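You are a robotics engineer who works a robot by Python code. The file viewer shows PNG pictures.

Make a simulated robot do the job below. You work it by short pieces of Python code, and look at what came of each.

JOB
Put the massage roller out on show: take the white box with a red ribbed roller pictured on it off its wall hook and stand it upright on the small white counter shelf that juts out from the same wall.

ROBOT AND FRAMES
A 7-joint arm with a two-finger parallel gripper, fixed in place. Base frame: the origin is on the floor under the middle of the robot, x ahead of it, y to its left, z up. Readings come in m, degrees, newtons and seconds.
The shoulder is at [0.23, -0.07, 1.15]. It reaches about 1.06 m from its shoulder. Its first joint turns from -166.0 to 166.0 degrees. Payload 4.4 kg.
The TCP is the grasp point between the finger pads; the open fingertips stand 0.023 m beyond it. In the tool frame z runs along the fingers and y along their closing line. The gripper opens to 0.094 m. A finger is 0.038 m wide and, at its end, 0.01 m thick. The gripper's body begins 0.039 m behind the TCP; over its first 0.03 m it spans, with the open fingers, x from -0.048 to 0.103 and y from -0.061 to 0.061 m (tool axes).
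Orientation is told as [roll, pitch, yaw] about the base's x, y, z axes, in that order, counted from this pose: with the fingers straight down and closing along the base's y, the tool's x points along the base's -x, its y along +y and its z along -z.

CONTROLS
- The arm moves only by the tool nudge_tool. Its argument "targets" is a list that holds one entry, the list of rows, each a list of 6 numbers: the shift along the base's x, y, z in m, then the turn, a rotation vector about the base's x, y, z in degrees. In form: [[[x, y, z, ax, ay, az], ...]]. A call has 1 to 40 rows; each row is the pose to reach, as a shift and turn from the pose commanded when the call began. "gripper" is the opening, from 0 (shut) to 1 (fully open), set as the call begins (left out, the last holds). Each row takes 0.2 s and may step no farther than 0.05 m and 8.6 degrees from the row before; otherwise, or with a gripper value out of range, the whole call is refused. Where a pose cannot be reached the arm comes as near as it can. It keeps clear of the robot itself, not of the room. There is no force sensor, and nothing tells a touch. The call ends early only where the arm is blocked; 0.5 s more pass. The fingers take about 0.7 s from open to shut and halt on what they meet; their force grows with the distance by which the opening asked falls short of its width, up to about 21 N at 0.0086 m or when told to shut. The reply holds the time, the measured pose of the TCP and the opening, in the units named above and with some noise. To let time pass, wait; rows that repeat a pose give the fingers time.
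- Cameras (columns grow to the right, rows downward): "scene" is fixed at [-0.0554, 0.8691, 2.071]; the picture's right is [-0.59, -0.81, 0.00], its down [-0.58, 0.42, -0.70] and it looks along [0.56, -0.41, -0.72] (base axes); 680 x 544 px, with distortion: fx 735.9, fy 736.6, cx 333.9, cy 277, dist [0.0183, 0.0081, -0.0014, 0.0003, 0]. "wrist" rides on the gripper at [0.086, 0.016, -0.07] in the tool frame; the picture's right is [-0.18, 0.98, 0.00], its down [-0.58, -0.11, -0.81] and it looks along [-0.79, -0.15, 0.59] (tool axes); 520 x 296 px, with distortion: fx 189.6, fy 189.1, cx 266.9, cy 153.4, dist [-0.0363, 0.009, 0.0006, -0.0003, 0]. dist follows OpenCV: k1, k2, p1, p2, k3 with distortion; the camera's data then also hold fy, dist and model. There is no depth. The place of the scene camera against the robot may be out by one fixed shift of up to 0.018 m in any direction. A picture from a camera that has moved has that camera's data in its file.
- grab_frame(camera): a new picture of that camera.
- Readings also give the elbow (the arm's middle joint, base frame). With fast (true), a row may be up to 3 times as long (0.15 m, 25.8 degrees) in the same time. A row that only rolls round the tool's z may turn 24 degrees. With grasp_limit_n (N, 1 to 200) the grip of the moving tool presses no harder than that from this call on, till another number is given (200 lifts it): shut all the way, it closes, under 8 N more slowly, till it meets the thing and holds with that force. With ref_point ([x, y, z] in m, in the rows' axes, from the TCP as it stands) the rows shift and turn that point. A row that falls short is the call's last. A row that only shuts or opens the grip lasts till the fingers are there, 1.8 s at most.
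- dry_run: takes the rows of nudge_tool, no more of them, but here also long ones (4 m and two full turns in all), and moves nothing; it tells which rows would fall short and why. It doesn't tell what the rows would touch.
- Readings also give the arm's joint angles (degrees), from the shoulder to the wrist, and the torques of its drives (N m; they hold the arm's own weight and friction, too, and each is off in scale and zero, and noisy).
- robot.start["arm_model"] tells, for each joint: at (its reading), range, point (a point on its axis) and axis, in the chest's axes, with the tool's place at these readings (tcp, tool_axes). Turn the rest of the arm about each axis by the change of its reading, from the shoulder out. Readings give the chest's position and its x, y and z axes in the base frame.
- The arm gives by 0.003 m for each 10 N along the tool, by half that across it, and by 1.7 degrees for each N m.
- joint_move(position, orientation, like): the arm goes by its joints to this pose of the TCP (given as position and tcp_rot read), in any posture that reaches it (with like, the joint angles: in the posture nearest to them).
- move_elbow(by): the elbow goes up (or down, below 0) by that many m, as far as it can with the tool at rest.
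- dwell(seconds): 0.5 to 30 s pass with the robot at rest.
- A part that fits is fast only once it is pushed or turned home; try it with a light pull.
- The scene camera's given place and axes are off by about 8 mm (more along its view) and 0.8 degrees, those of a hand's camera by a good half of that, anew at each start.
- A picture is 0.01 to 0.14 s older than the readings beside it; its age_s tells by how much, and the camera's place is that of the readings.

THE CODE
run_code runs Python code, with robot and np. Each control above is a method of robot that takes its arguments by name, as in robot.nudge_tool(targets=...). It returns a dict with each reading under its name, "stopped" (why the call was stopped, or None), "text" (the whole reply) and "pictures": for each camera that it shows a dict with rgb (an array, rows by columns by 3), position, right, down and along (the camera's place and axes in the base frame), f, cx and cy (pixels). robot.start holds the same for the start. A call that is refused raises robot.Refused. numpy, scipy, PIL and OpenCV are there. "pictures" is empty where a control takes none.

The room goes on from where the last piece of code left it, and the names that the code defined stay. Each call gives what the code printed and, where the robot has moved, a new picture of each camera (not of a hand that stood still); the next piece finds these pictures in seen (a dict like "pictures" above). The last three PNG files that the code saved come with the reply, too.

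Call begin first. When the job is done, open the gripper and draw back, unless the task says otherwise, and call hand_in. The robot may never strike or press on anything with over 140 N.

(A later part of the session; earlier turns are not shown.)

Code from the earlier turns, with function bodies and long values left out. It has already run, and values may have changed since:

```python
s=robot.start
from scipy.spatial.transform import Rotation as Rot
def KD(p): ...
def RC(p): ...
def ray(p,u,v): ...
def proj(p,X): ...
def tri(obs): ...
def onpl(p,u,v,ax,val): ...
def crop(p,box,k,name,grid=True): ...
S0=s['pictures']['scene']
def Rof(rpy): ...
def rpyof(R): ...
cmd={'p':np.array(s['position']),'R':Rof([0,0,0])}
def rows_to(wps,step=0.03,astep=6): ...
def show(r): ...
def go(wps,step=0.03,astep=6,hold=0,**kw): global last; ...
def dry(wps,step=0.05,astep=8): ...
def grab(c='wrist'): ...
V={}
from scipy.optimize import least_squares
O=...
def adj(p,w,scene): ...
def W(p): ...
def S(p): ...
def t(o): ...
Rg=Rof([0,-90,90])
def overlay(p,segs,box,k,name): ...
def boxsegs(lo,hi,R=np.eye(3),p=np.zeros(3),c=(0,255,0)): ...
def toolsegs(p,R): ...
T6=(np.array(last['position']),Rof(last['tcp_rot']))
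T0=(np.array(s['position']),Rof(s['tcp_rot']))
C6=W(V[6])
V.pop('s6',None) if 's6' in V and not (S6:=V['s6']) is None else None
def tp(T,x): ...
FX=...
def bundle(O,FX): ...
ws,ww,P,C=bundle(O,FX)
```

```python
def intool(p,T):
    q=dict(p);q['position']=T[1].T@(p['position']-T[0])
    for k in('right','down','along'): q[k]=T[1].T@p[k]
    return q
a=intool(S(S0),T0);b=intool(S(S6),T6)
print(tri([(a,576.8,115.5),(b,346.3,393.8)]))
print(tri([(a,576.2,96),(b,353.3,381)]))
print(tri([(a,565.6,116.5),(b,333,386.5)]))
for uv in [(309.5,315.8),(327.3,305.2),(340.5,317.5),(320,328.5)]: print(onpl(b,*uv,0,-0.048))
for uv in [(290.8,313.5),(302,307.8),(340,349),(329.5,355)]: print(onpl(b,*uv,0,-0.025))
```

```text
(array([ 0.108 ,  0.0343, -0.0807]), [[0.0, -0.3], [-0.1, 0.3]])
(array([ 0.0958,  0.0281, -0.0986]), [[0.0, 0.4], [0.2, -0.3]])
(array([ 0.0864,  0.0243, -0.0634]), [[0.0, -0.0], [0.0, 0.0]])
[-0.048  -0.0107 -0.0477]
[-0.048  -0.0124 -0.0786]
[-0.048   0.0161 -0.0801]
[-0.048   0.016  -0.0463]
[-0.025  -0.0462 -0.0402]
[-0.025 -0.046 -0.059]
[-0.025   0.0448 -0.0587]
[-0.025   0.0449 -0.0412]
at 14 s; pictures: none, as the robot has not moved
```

```python
am=s['arm_model'];CP=np.array(s['chest position']);CA=np.array(s['chest axes']).T
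def fk(q):
    R=np.eye(3);tt=np.zeros(3);pts=[];axs=[]
    for i in range(7):
        p=np.array(am['point'][i]);a=np.array(am['axis'][i]);a=a/np.linalg.norm(a)
        pts.append(CP+CA@(R@p+tt));axs.append(CA@R@a)
        Ri=Rot.from_rotvec(a*np.radians(q[i]-am['at'][i])).as_matrix()
        tt=R@(p-Ri@p)+tt;R=R@Ri
    return np.array(pts),np.array(axs),CP+CA@(R@np.array(am['tcp'])+tt),CA@R@np.array(am['tool_axes']).T
q6=last['joint angles'];pts,axs,tcp,Rt=fk(q6);print(pts.round(3),axs.round(2),tcp,Rt.round(2))
def circ(c,a,r,col):
    u=np.cross(a,[0.3,0.2,1]);u/=np.linalg.norm(u);v=np.cross(a,u)
    th=np.linspace(0,2*np.pi,33);X=[c+r*(np.cos(t)*u+np.sin(t)*v) for t in th]
    return [(X[i],X[i+1],col) for i in range(32)]
def wsegs(q):
    pts,axs,_,_=fk(q)
    return circ(pts[5]+axs[5]*0.045,axs[5],0.042,(0,255,0))+circ(pts[5]-axs[5]*0.045,axs[5],0.042,(255,255,0))+[(pts[5]-axs[5]*0.045,pts[5]+axs[5]*0.045,(255,0,0))]+circ(pts[6],axs[6],0.035,(0,255,255))
overlay(S(S6),wsegs(q6),(320,250,450,370),8,'a.png')
overlay(S(S0),wsegs(s['joint angles']),(480,0,610,100),8,'b.png')
```

```text
[[ 0.23  -0.07   0.99 ]
 [ 0.23  -0.07   1.15 ]
 [ 0.232 -0.013  1.278]
 [ 0.261  0.15   1.562]
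 [ 0.335  0.239  1.486]
 [ 0.467  0.363  1.271]
 [ 0.467  0.433  1.271]] [[-0.   -0.   -1.  ]
 [-1.    0.04  0.  ]
 [ 0.02  0.4   0.91]
 [-0.83  0.51 -0.21]
 [ 0.47  0.44 -0.77]
 [-0.85  0.   -0.52]
 [ 0.    1.    0.  ]] [0.46729702 0.53960189 1.2712455 ] [[-0. -1.  0.]
 [ 0.  0.  1.]
 [-1.  0.  0.]]
at 14 s; pictures: a.png, b.png
```

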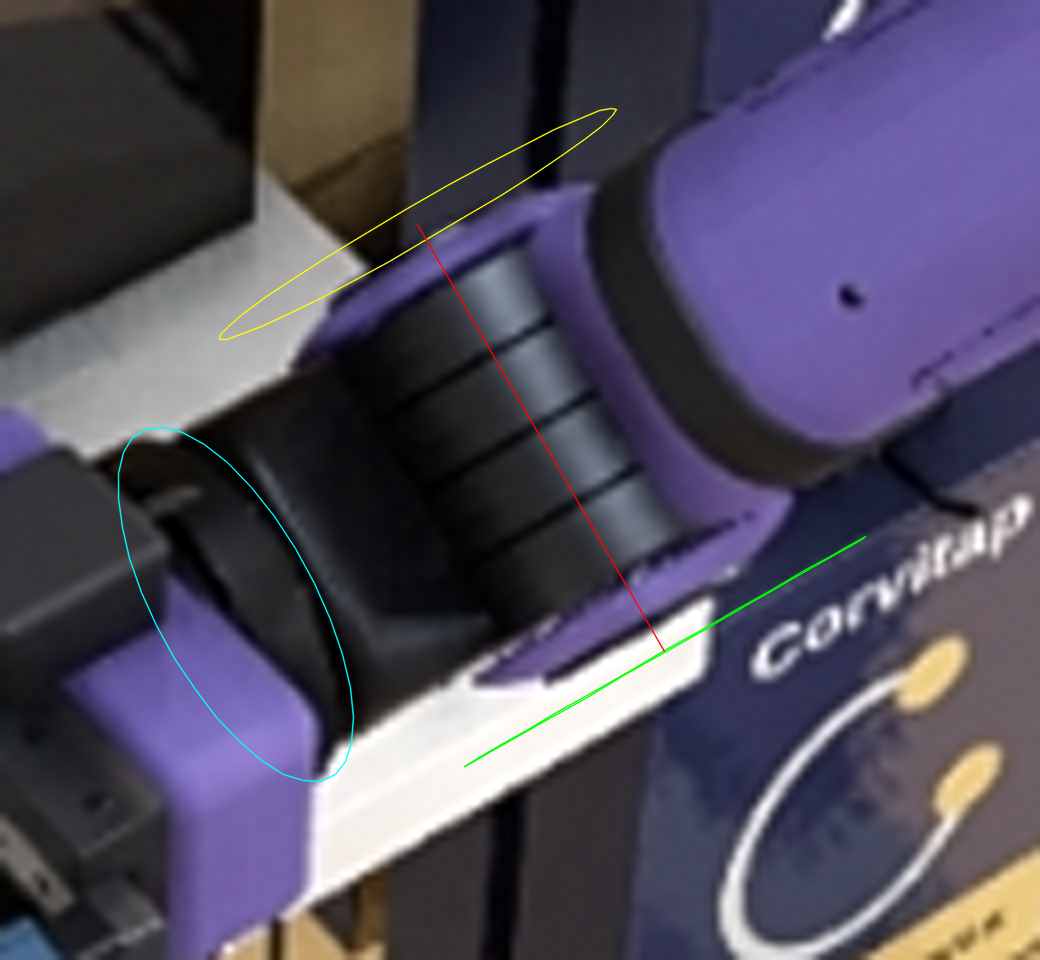

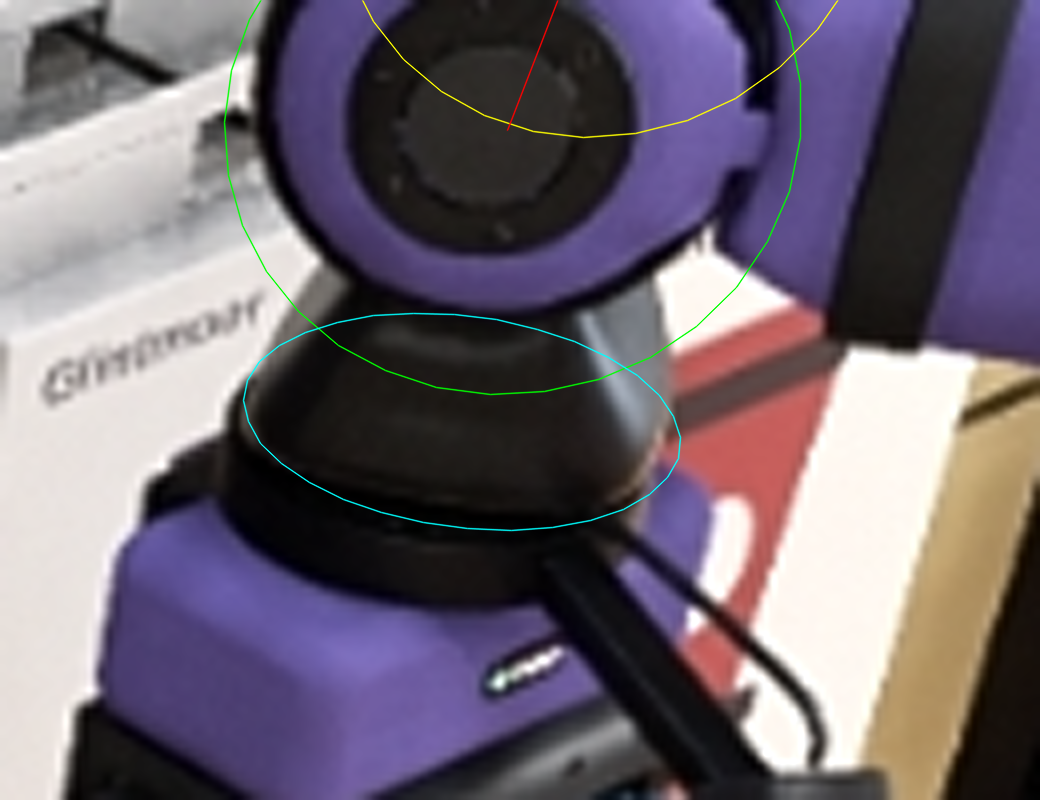

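```python
r=go([((0.48,0.50,1.25),Rg),((0.57,0.50,1.25),Rg)],step=0.025,hold=1)
r=go([((0.652,0.50,1.25),Rg)],step=0.015,hold=2)
V[7]=grab();S7=grab('scene');T7=(np.array(r['position']),Rof(r['tcp_rot']))
def worldsegs():
    return boxsegs([0.635,0.549,1.160],[0.670,0.683,1.342])+boxsegs([0.643,0.435,1.331],[0.72,0.545,1.62],c=(255,255,0))
overlay(W(V[7]),worldsegs(),(0,0,520,296),3,'a.png')
crop(S7,(100,150,420,400),4,'b.png')
```

```text
{'stopped': None, 'time_s': 15.4, 'position': [0.5681, 0.4994, 1.2494], 'tcp_rot': [126.4, -89.8, -36.5], 'opening': 0.0938, 'joint angles': [-77.5, 28.9, -34.7, 118.2, -43.8, -73.3, 37.1], 'joint torques': [-0.39, -24.76, -3.4, -8.45, 0.77, -1.07, -0.09], 'elbow': [0.3111, 0.1715, 1.5405]}
  err [-0.0019 -0.0006 -0.0006] [ 0.12  0.16 -0.1 ]
{'stopped': None, 'time_s': 17.0, 'position': [0.6488, 0.4979, 1.2509], 'tcp_rot': [124.8, -89.9, -34.8], 'opening': 0.0938, 'joint angles': [-69.8, 34.4, -35.2, 108.9, -48.5, -76.1, 43.6], 'joint torques': [-0.67, -28.48, -4.29, -8.56, 0.89, -0.83, -0.1], 'elbow': [0.3537, 0.1937, 1.518]}
  err [-0.0032 -0.0021  0.0009] [0.06 0.08 0.  ]
at 17 s; pictures: scene, wrist, a.png, b.png
```

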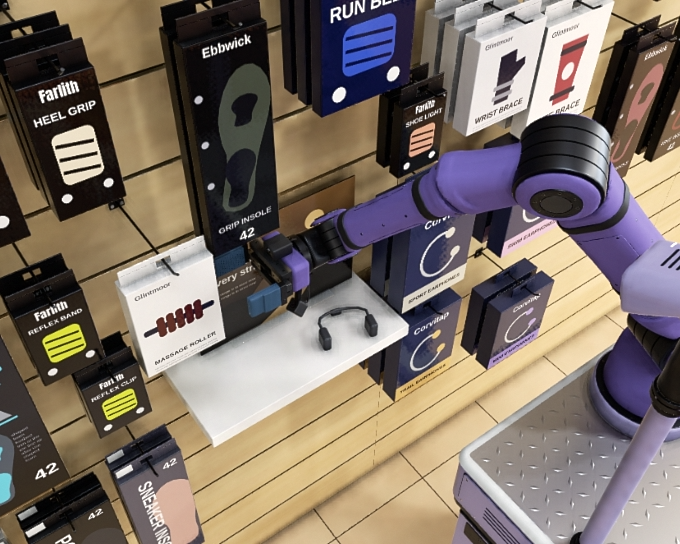

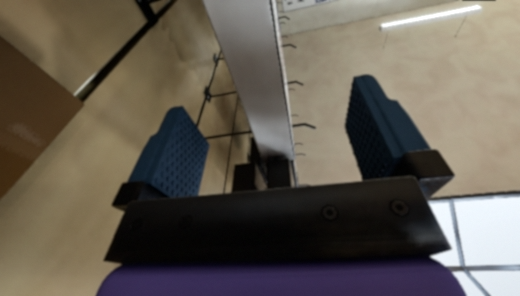

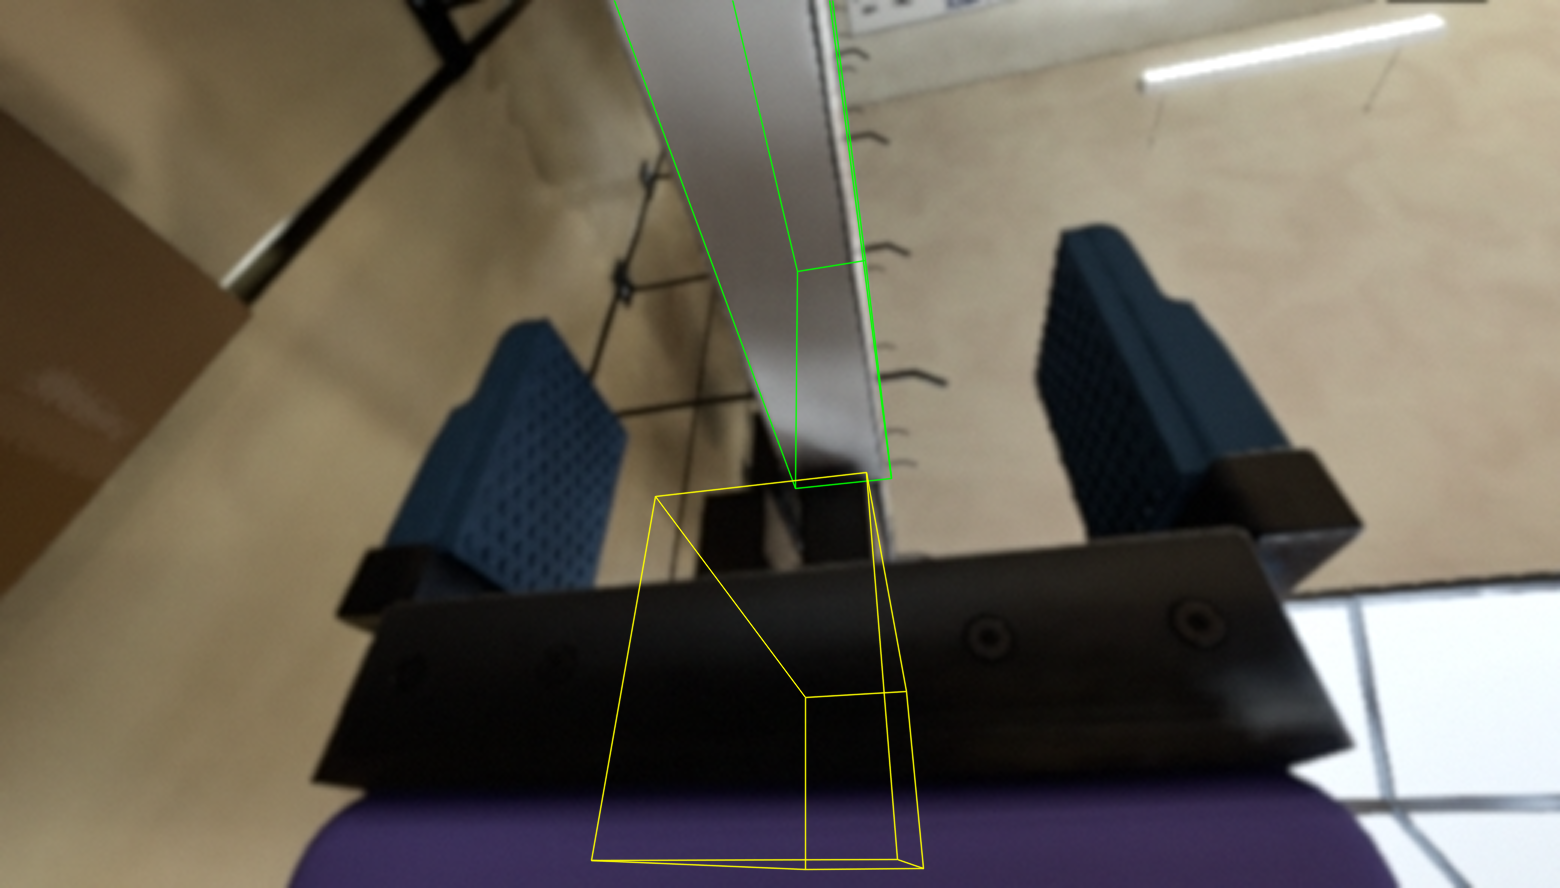

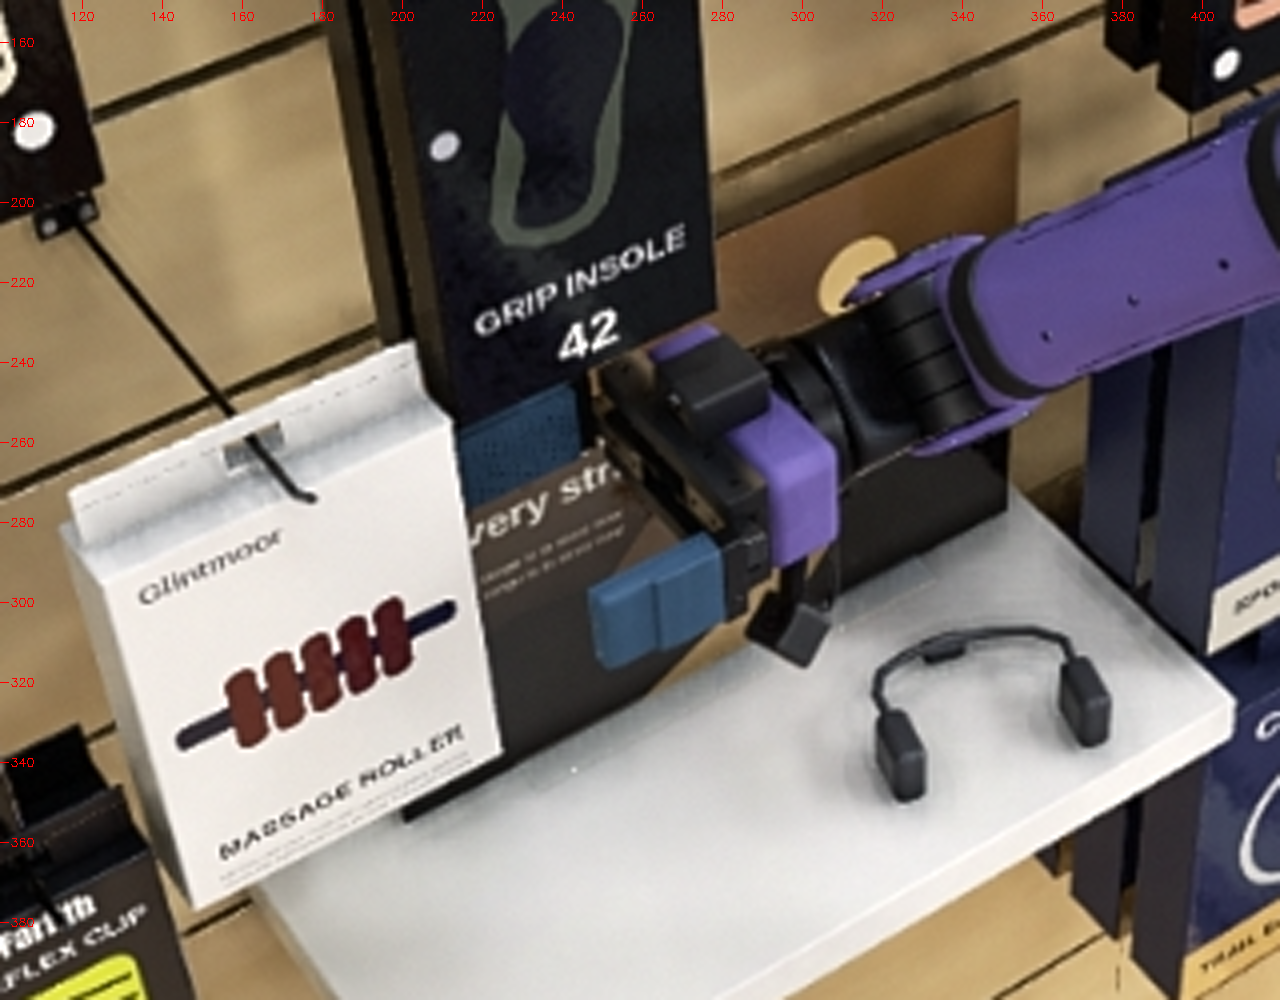

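```python
r=go([((0.654,0.574,1.258),Rg)],step=0.012,hold=1)
r=go([((0.654,0.574,1.275),Rg)],step=0.006,hold=2)
V[8]=grab();S8=grab('scene');T8=(np.array(r['position']),Rof(r['tcp_rot']))
overlay(W(V[8]),worldsegs(),(0,0,520,296),3,'a.png')
crop(S8,(100,150,420,400),4,'b.png')
```

```text
{'stopped': None, 'time_s': 18.8, 'position': [0.6534, 0.5741, 1.2579], 'tcp_rot': [127.7, -89.9, -37.8], 'opening': 0.0938, 'joint angles': [-72.0, 38.8, -34.0, 98.9, -45.5, -69.9, 47.5], 'joint torques': [-0.18, -31.27, -4.44, -9.2, 0.88, -0.77, -0.06], 'elbow': [0.3545, 0.2232, 1.4903]}
  err [-0.0006  0.0001 -0.0001] [ 0.06  0.08 -0.1 ]
{'stopped': None, 'time_s': 19.8, 'position': [0.6516, 0.5744, 1.2761], 'tcp_rot': [122.9, -89.8, -33.0], 'opening': 0.0938, 'joint angles': [-72.1, 37.4, -34.0, 98.3, -46.6, -68.5, 48.8], 'joint torques': [-0.47, -30.56, -4.29, -9.7, 0.89, -0.79, -0.13], 'elbow': [0.3471, 0.219, 1.5018]}
  err [-0.0024  0.0004  0.0011] [ 0.11  0.17 -0.1 ]
Traceback (most recent call last):
  File "code19", line 5, in <module>
    overlay(W(V[8]),worldsegs(),(0,0,520,296),3,'a.png')
    ~~~~~~~^^^^^^^^^^^^^^^^^^^^^^^^^^^^^^^^^^^^^^^^^^^^^
  File "code11", line 7, in overlay
    cv2.line(im,tuple(uv[0].astype(int).tolist()),tuple(uv[1].astype(int).tolist()),c,1,cv2.LINE_AA)
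    ~~~~~~~~^^^^^^^^^^^^^^^^^^^^^^^^^^^^^^^^^^^^^^^^^^^^^^^^^^^^^^^^^^^^^^^^^^^^^^^^^^^^^^^^^^^^^^^^
cv2.error: OpenCV(4.12.0) :-1: error: (-5:Bad argument) in function 'line'
> Overload resolution failed:
>  - Can't parse 'pt2'. Sequence item with index 0 has a wrong type
>  - Can't parse 'pt2'. Sequence item with index 0 has a wrong type
at 20 s; pictures: scene, wrist
```

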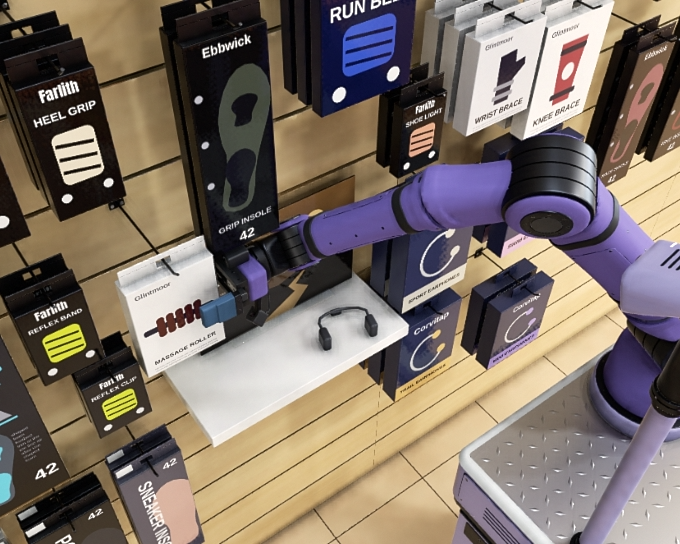

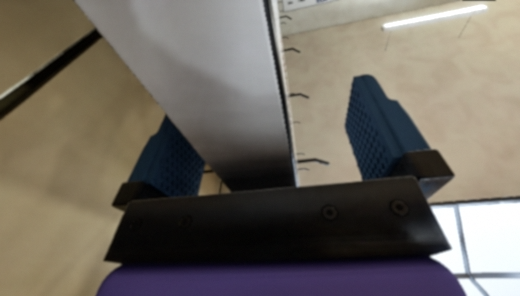

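```python
r=go([(cmd['p'],Rg)],hold=2,gripper=0.55)
r=go([(cmd['p'],Rg)],hold=5,gripper=0.0,grasp_limit_n=20)
V[9]=grab();S9=grab('scene');T9=(np.array(r['position']),Rof(r['tcp_rot']))
crop(V[9],(130,80,400,230),5,'a.png')
crop(S9,(100,190,330,390),5,'b.png')
```

```text
{'stopped': None, 'time_s': 21.0, 'position': [0.6518, 0.5743, 1.2756], 'tcp_rot': [95.2, -89.6, -5.2], 'opening': 0.0523, 'joint angles': [-72.0, 37.4, -33.9, 98.3, -46.7, -68.4, 48.9], 'joint torques': [-0.42, -30.6, -4.28, -9.67, 0.81, -0.82, -0.06], 'elbow': [0.3471, 0.219, 1.5018]}
  err [-0.0022  0.0003  0.0006] [0.04 0.4  0.  ]
{'stopped': None, 'time_s': 22.6, 'position': [0.6513, 0.5741, 1.276], 'tcp_rot': [98.6, -89.6, -8.9], 'opening': 0.0342, 'joint angles': [-72.0, 37.3, -33.8, 98.4, -46.6, -68.4, 49.0], 'joint torques': [-0.55, -28.49, -4.14, -8.53, 0.36, -0.6, -0.09], 'elbow': [0.3471, 0.219, 1.5018]}
  err [-0.0027  0.0001  0.001 ] [ 0.06  0.4  -0.3 ]
at 23 s; pictures: scene, wrist, a.png, b.png
```

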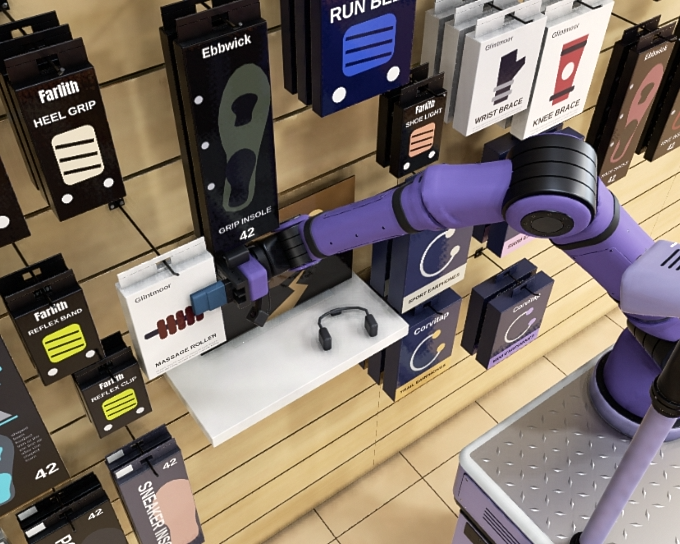

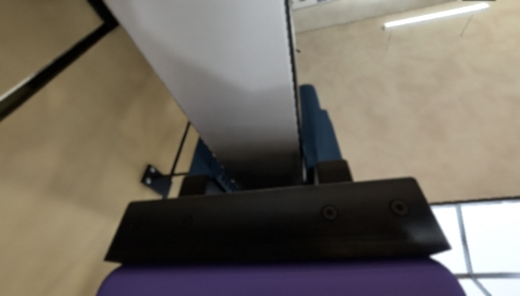

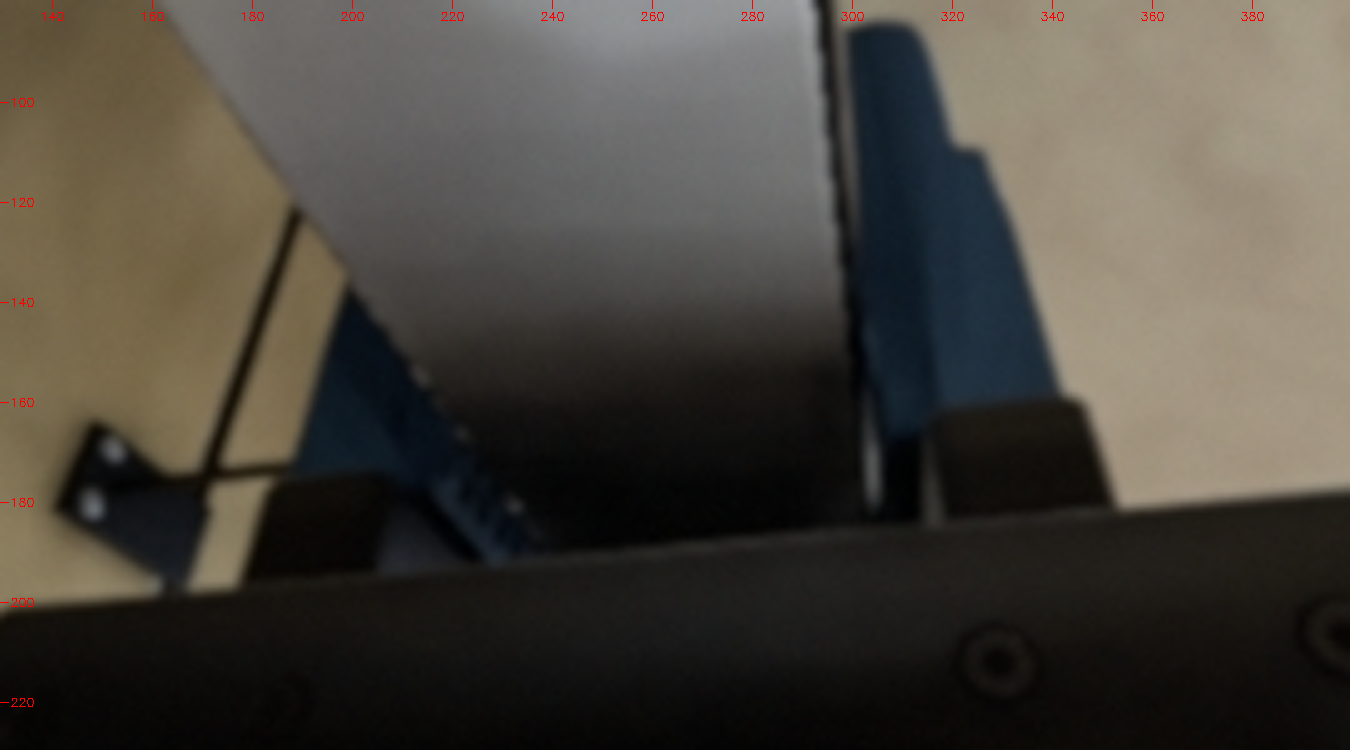

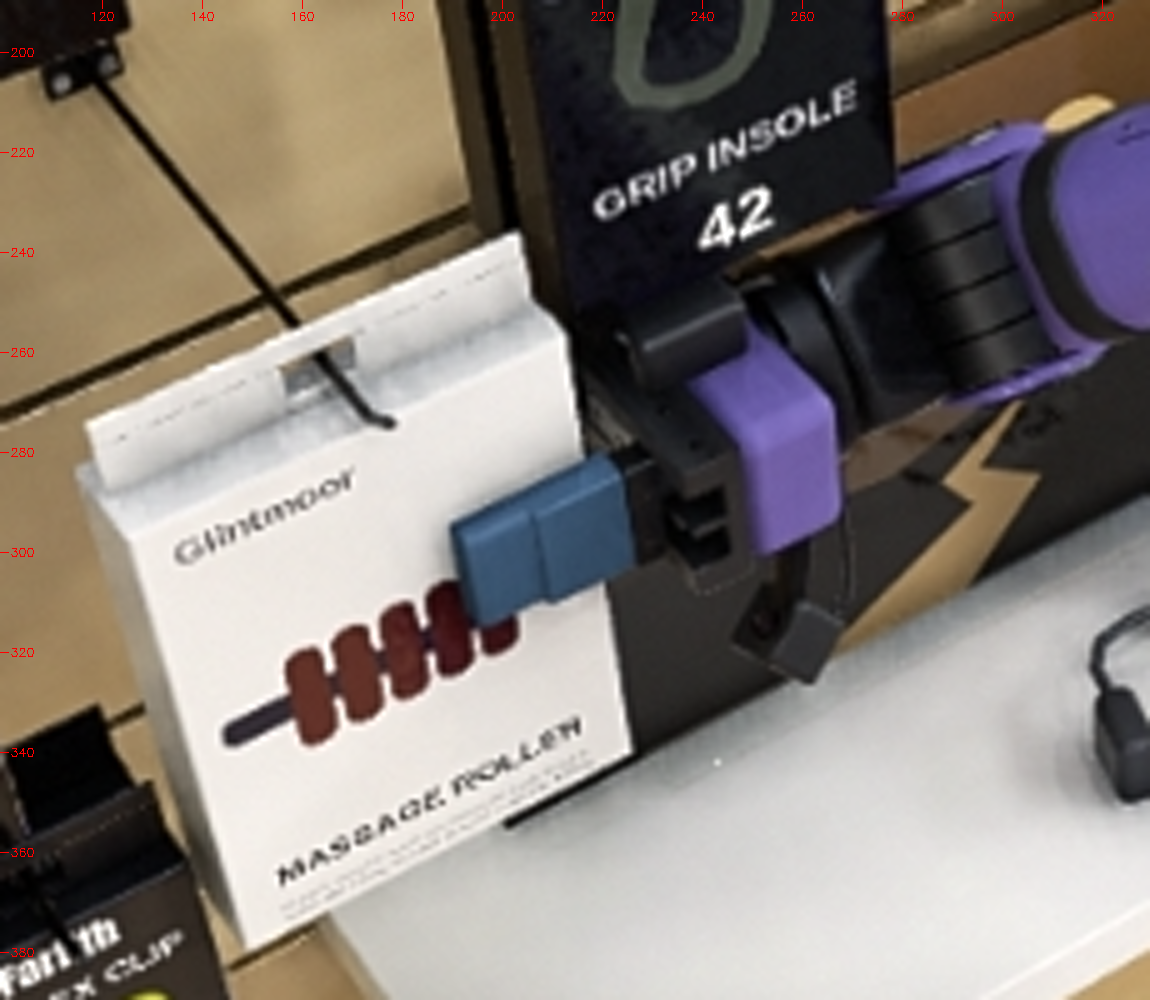

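```python
r=go([((0.650,0.574,1.278),Rg),((0.626,0.574,1.2785),Rg)],step=0.005,hold=1)
Sx=grab('scene');crop(Sx,(100,190,330,390),5,'b.png')
```

```text
{'stopped': None, 'time_s': 24.3, 'position': [0.6237, 0.5734, 1.2787], 'tcp_rot': [131.2, -89.9, -41.4], 'opening': 0.0342, 'joint angles': [-75.0, 35.3, -34.4, 101.5, -45.4, -67.5, 47.0], 'joint torques': [-0.21, -30.15, -4.46, -10.43, 0.96, -1.06, -0.04], 'elbow': [0.3265, 0.2107, 1.511]}
  err [-0.0023 -0.0006  0.0002] [ 0.07  0.08 -0.2 ]
at 24 s; pictures: scene, wrist, b.png
```

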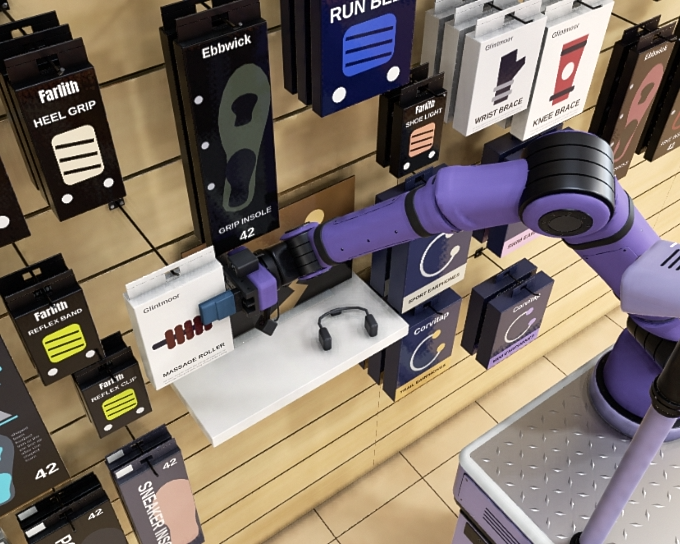

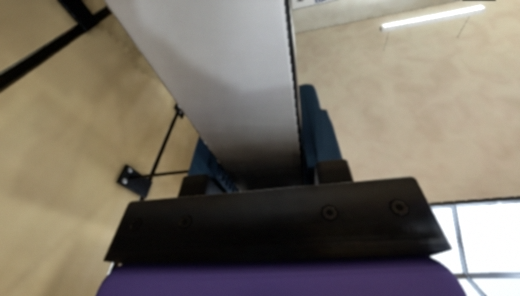

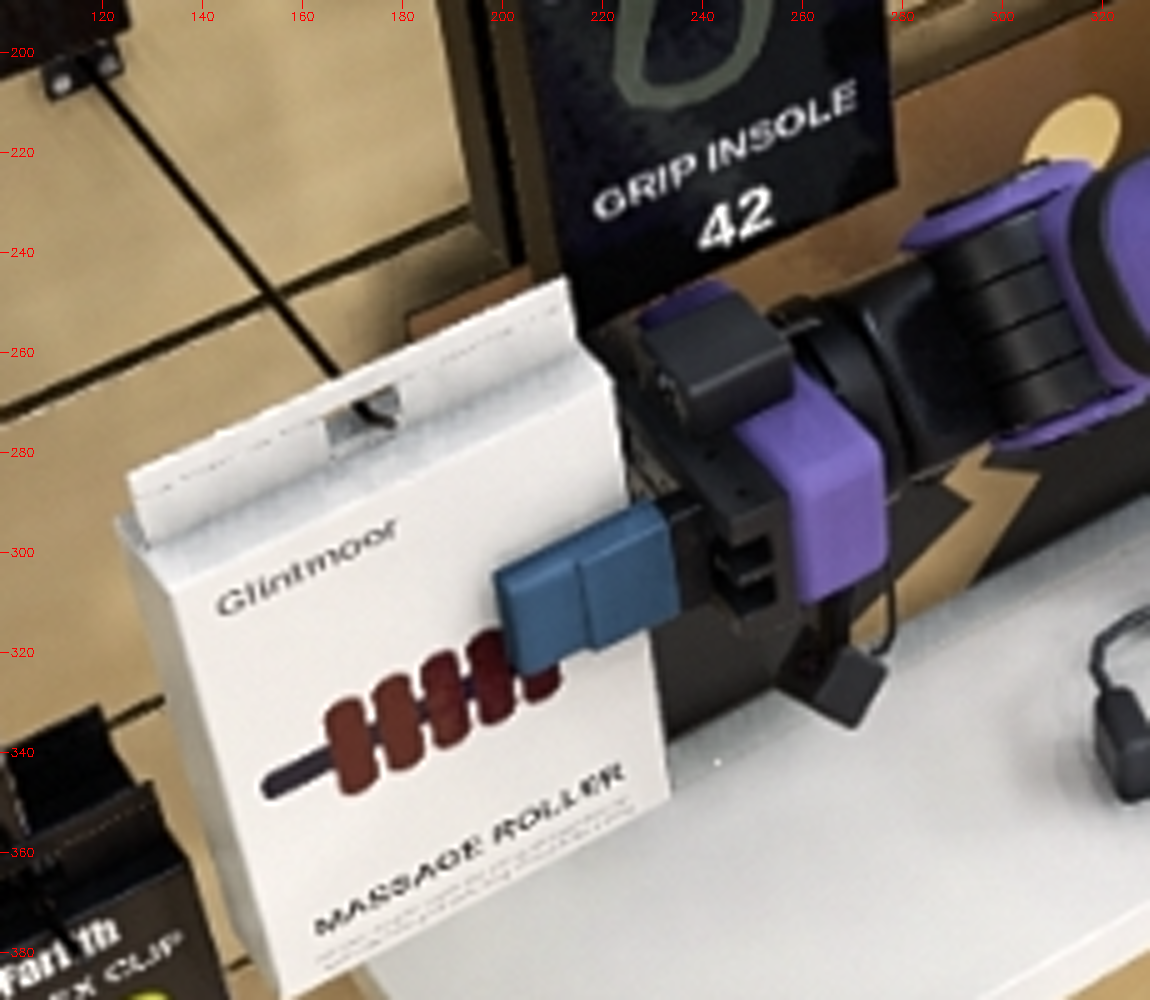

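```python
r=go([((0.622,0.574,1.2805),Rg),((0.608,0.574,1.290),Rg),((0.597,0.574,1.291),Rg)],step=0.003,hold=1)
Sx=grab('scene');crop(Sx,(100,200,330,410),5,'b.png')
```

```text
{'stopped': None, 'time_s': 27.0, 'position': [0.5948, 0.5746, 1.2904], 'tcp_rot': [133.2, -89.9, -43.4], 'opening': 0.0342, 'joint angles': [-77.3, 32.2, -33.7, 104.3, -44.7, -65.2, 45.3], 'joint torques': [-0.3, -29.33, -4.16, -10.37, 1.02, -1.02, -0.12], 'elbow': [0.3132, 0.1948, 1.5253]}
  err [-0.0022  0.0006 -0.0006] [ 0.07  0.07 -0.2 ]
at 27 s; pictures: scene, wrist, b.png
```

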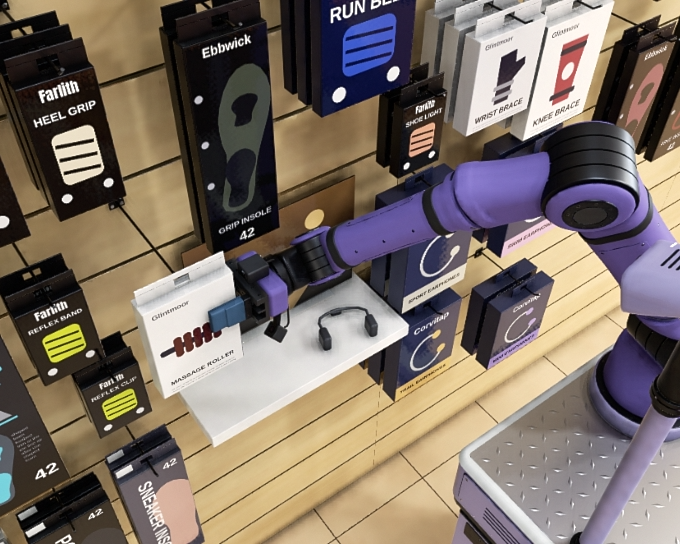

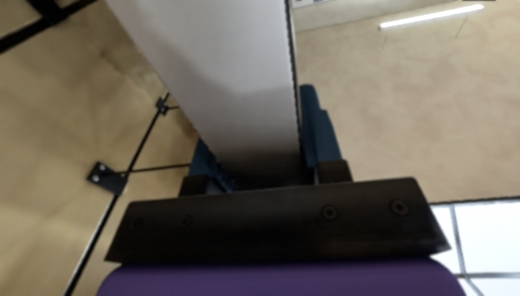

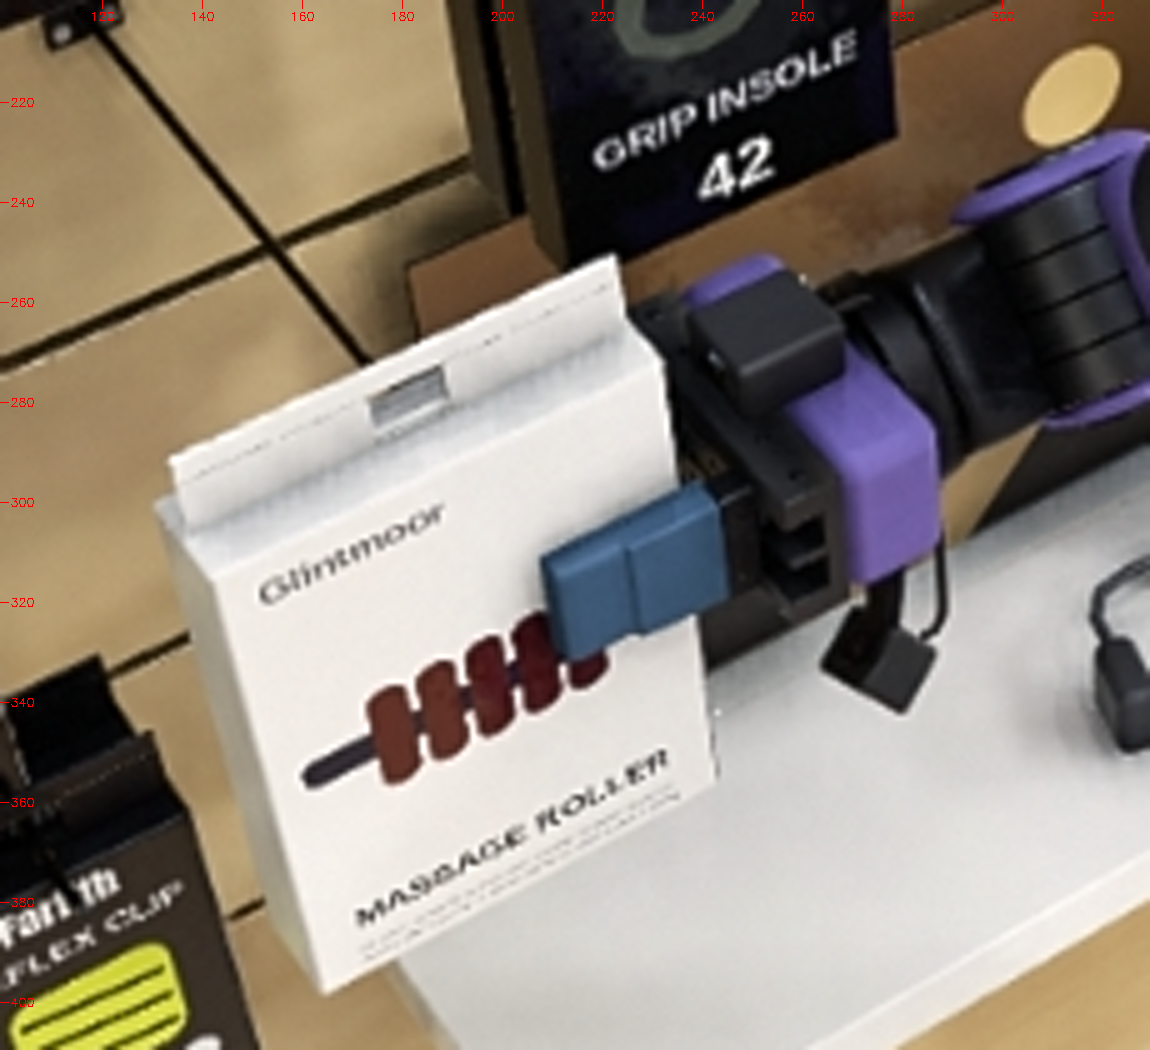

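```python
r=go([((0.57,0.574,1.291),Rg),((0.57,0.478,1.20),Rg),((0.60,0.478,1.16),Rg)],step=0.018,hold=1)
r=go([((0.677,0.478,1.15),Rg),((0.677,0.478,1.11),Rg)],step=0.012,hold=2)
S10=grab('scene');T10=(np.array(r['position']),Rof(r['tcp_rot']))
def heldsegs(T):
    Rr=T[1]@T9[1].T
    return boxsegs(np.array([0.6335,0.549,1.160])-T9[0],np.array([0.669,0.683,1.342])-T9[0],Rr,T[0])
overlay(S(S10),heldsegs(T10)+boxsegs([0.607,0.166,0.94],[0.80,0.613,0.959],c=(255,0,0)),(150,230,430,460),5,'a.png')
crop(S10,(150,230,430,460),5,'b.png')
```

```text
{'stopped': None, 'time_s': 30.1, 'position': [0.597, 0.4773, 1.1587], 'tcp_rot': [137.5, -89.8, -47.4], 'opening': 0.0342, 'joint angles': [-72.6, 39.5, -34.2, 119.0, -41.5, -84.9, 33.1], 'joint torques': [-0.07, -28.6, -4.74, -7.55, 0.81, -1.23, -0.04], 'elbow': [0.3509, 0.2313, 1.4908]}
  err [-0.003  -0.0007 -0.0013] [0.15 0.14 0.1 ]
{'stopped': None, 'time_s': 32.8, 'position': [0.6749, 0.4787, 1.1104], 'tcp_rot': [137.0, -89.9, -47.3], 'opening': 0.0342, 'joint angles': [-64.7, 48.8, -32.9, 109.4, -42.9, -88.4, 35.4], 'joint torques': [-0.94, -33.3, -5.48, -6.85, 0.78, -1.21, -0.04], 'elbow': [0.4127, 0.2567, 1.4299]}
  err [-0.0021  0.0007  0.0004] [ 0.07  0.07 -0.3 ]
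at 33 s; pictures: scene, wrist, a.png, b.png
```

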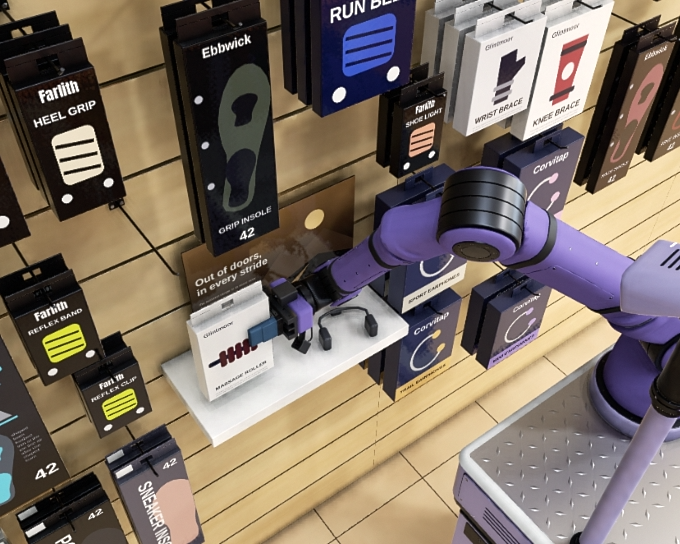

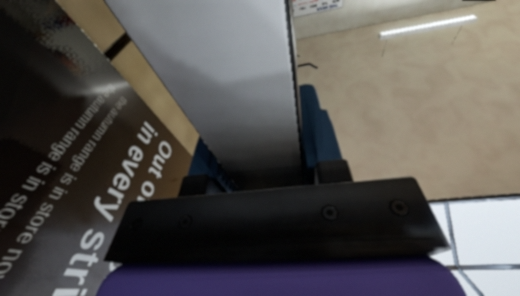

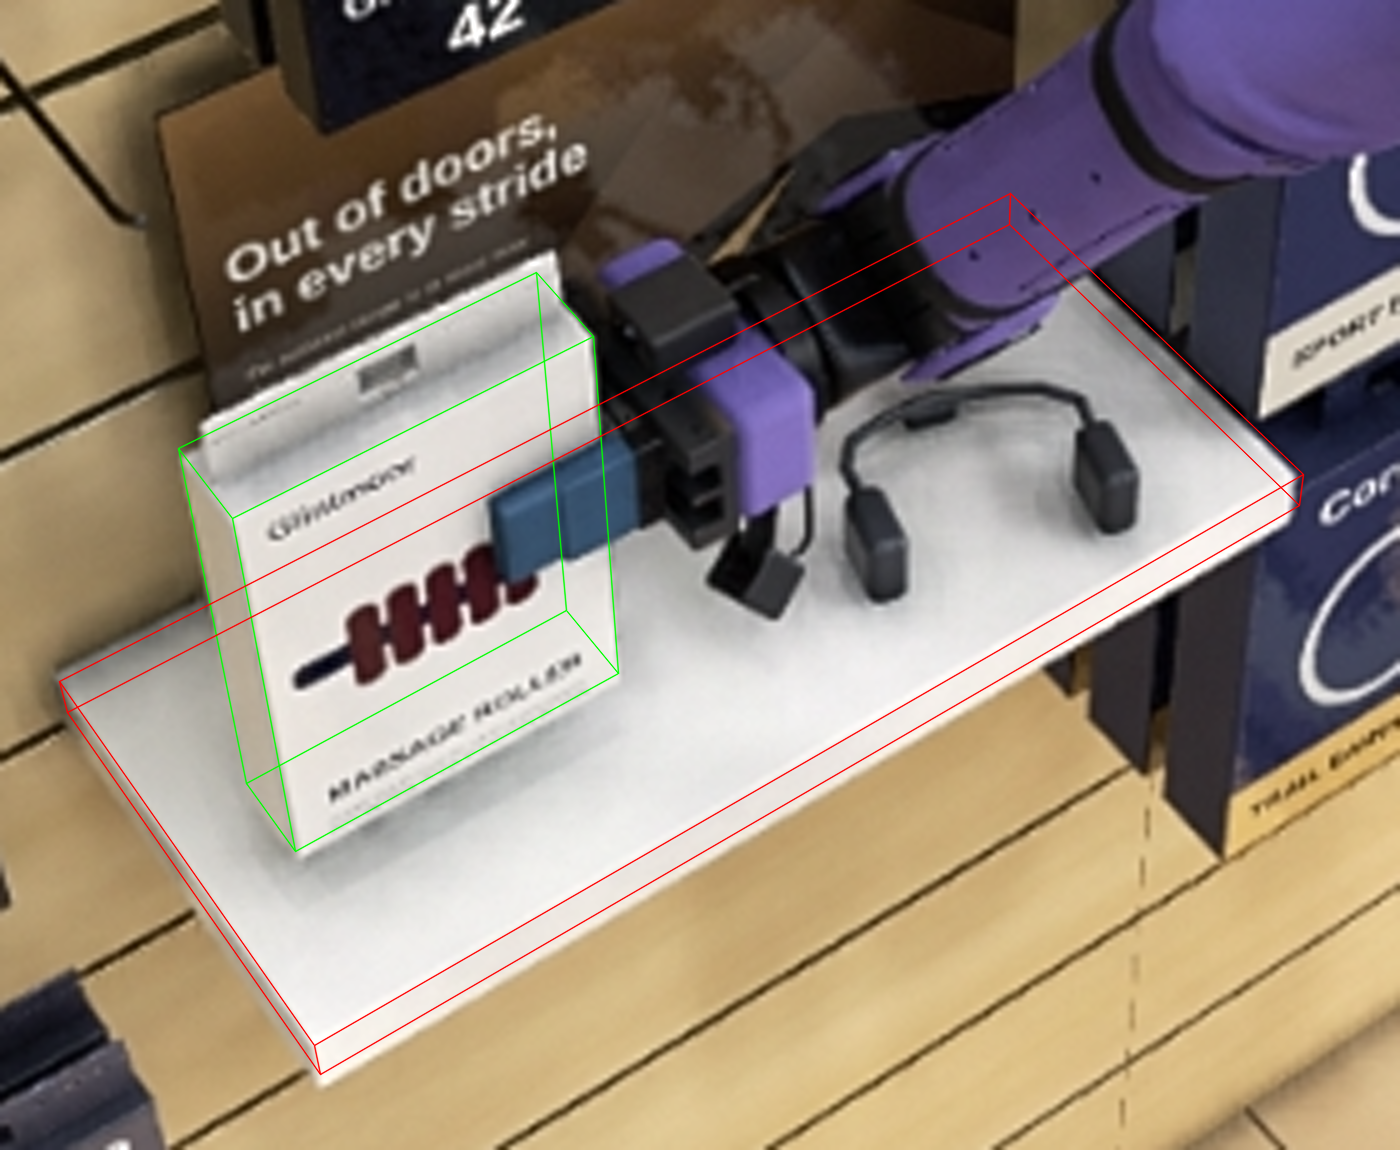

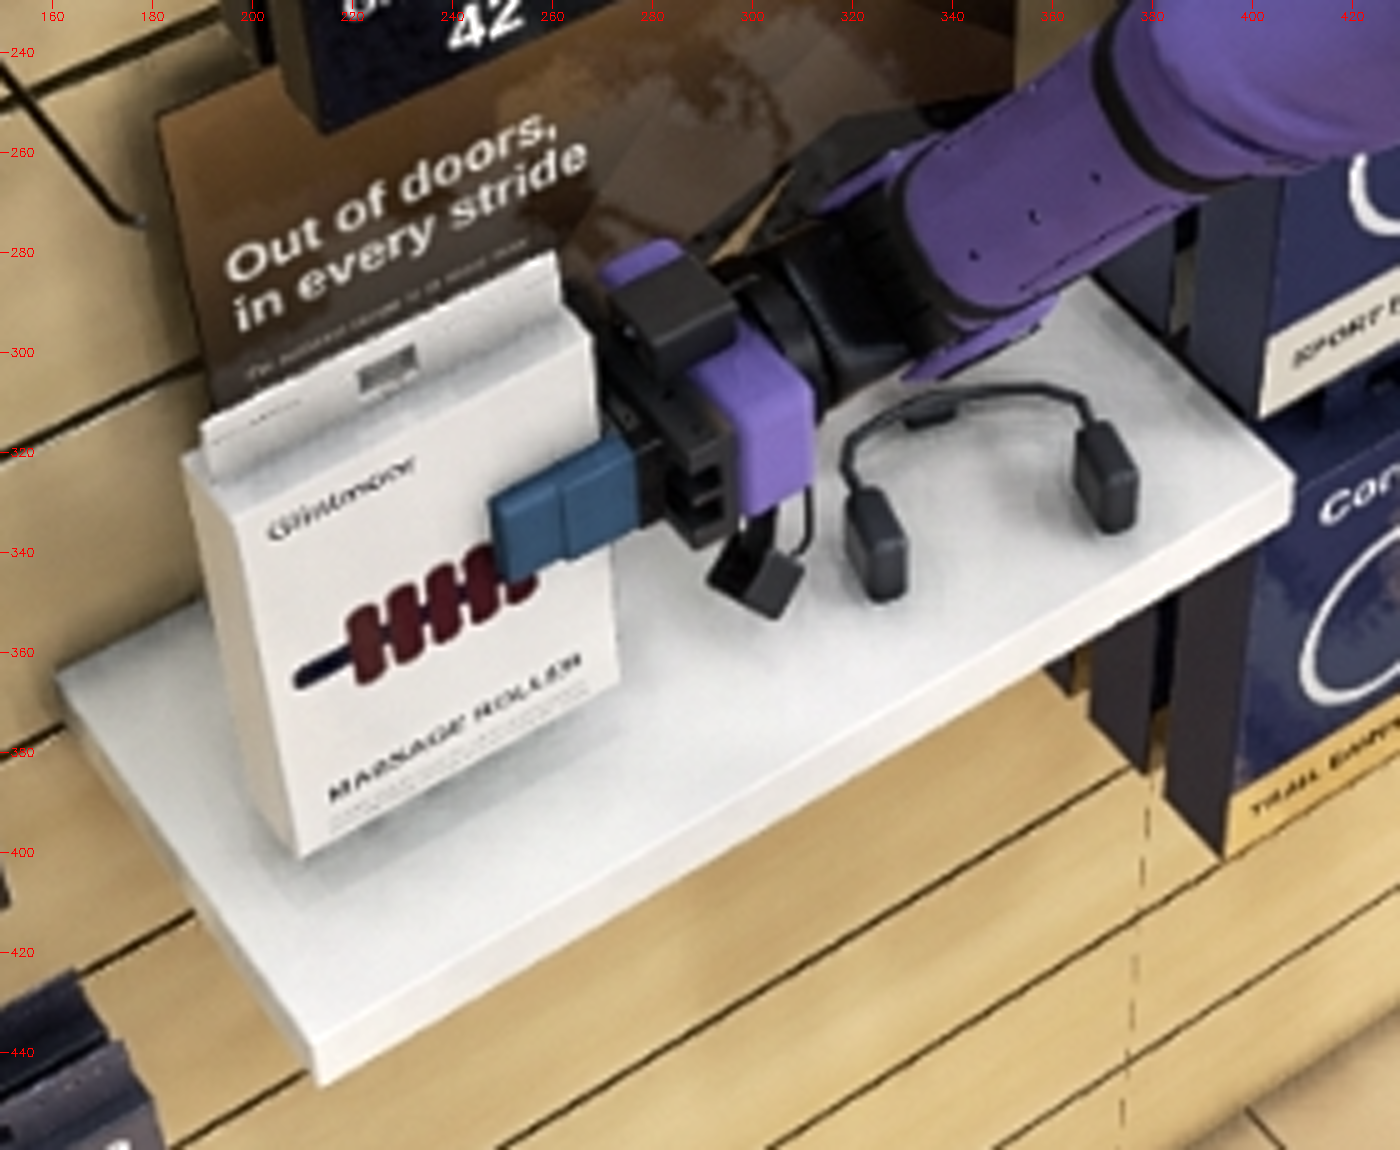

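```python
r=go([((0.677,0.479,1.086),Rg)],step=0.006,hold=1)
wref=grab()['rgb'].astype(float)
for z in (1.083,1.081,1.079,1.077):
    r=go([((0.677,0.479,z),Rg)],hold=1)
Sx=grab('scene');crop(Sx,(170,270,350,430),7,'b.png')
```

```text
{'stopped': None, 'time_s': 34.4, 'position': [0.6745, 0.4798, 1.0866], 'tcp_rot': [127.7, -89.9, -37.9], 'opening': 0.0342, 'joint angles': [-64.5, 51.4, -32.5, 108.9, -41.5, -89.9, 34.3], 'joint torques': [-0.56, -33.31, -5.38, -7.01, 0.92, -1.29, -0.11], 'elbow': [0.4184, 0.2675, 1.4136]}
  err [-0.0025  0.0008  0.0006] [ 0.06  0.08 -0.2 ]
{'stopped': None, 'time_s': 34.9, 'position': [0.6747, 0.4804, 1.0829], 'tcp_rot': [135.9, -89.9, -45.8], 'opening': 0.0342, 'joint angles': [-64.4, 51.7, -32.3, 108.7, -41.4, -90.0, 34.2], 'joint torques': [-0.32, -33.74, -5.27, -6.63, 0.9, -1.3, -0.07], 'elbow': [0.4209, 0.2708, 1.4107]}
  err [-0.0023  0.0014 -0.0001] [0.07 0.07 0.1 ]
{'stopped': None, 'time_s': 35.6, 'position': [0.6748, 0.479, 1.0808], 'tcp_rot': [131.4, -89.9, -41.5], 'opening': 0.0342, 'joint angles': [-64.3, 51.9, -32.2, 108.8, -41.4, -90.1, 34.0], 'joint torques': [-0.73, -33.91, -5.15, -6.51, 0.91, -1.33, -0.05], 'elbow': [0.4215, 0.2713, 1.4103]}
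  err [-0.0022  0.     -0.0002] [ 0.07  0.07 -0.1 ]
{'stopped': None, 'time_s': 36.1, 'position': [0.6742, 0.4786, 1.0793], 'tcp_rot': [141.4, -90.0, -51.3], 'opening': 0.0342, 'joint angles': [-64.3, 52.1, -32.1, 108.7, -41.3, -90.1, 33.9], 'joint torques': [-0.41, -33.6, -5.32, -6.26, 0.92, -1.24, -0.09], 'elbow': [0.4182, 0.2712, 1.4081]}
  err [-0.0028 -0.0004  0.0003] [0.  0.  0.1]
{'stopped': None, 'time_s': 36.6, 'position': [0.675, 0.481, 1.0788], 'tcp_rot': [135.3, -89.9, -45.4], 'opening': 0.0342, 'joint angles': [-64.2, 52.3, -32.0, 108.6, -41.2, -90.2, 33.8], 'joint torques': [-0.24, -33.76, -5.26, -6.7, 0.9, -1.32, -0.11], 'elbow': [0.419, 0.2717, 1.4073]}
  err [-0.002   0.002   0.0018] [ 0.07  0.07 -0.1 ]
at 37 s; pictures: scene, wrist, b.png
```

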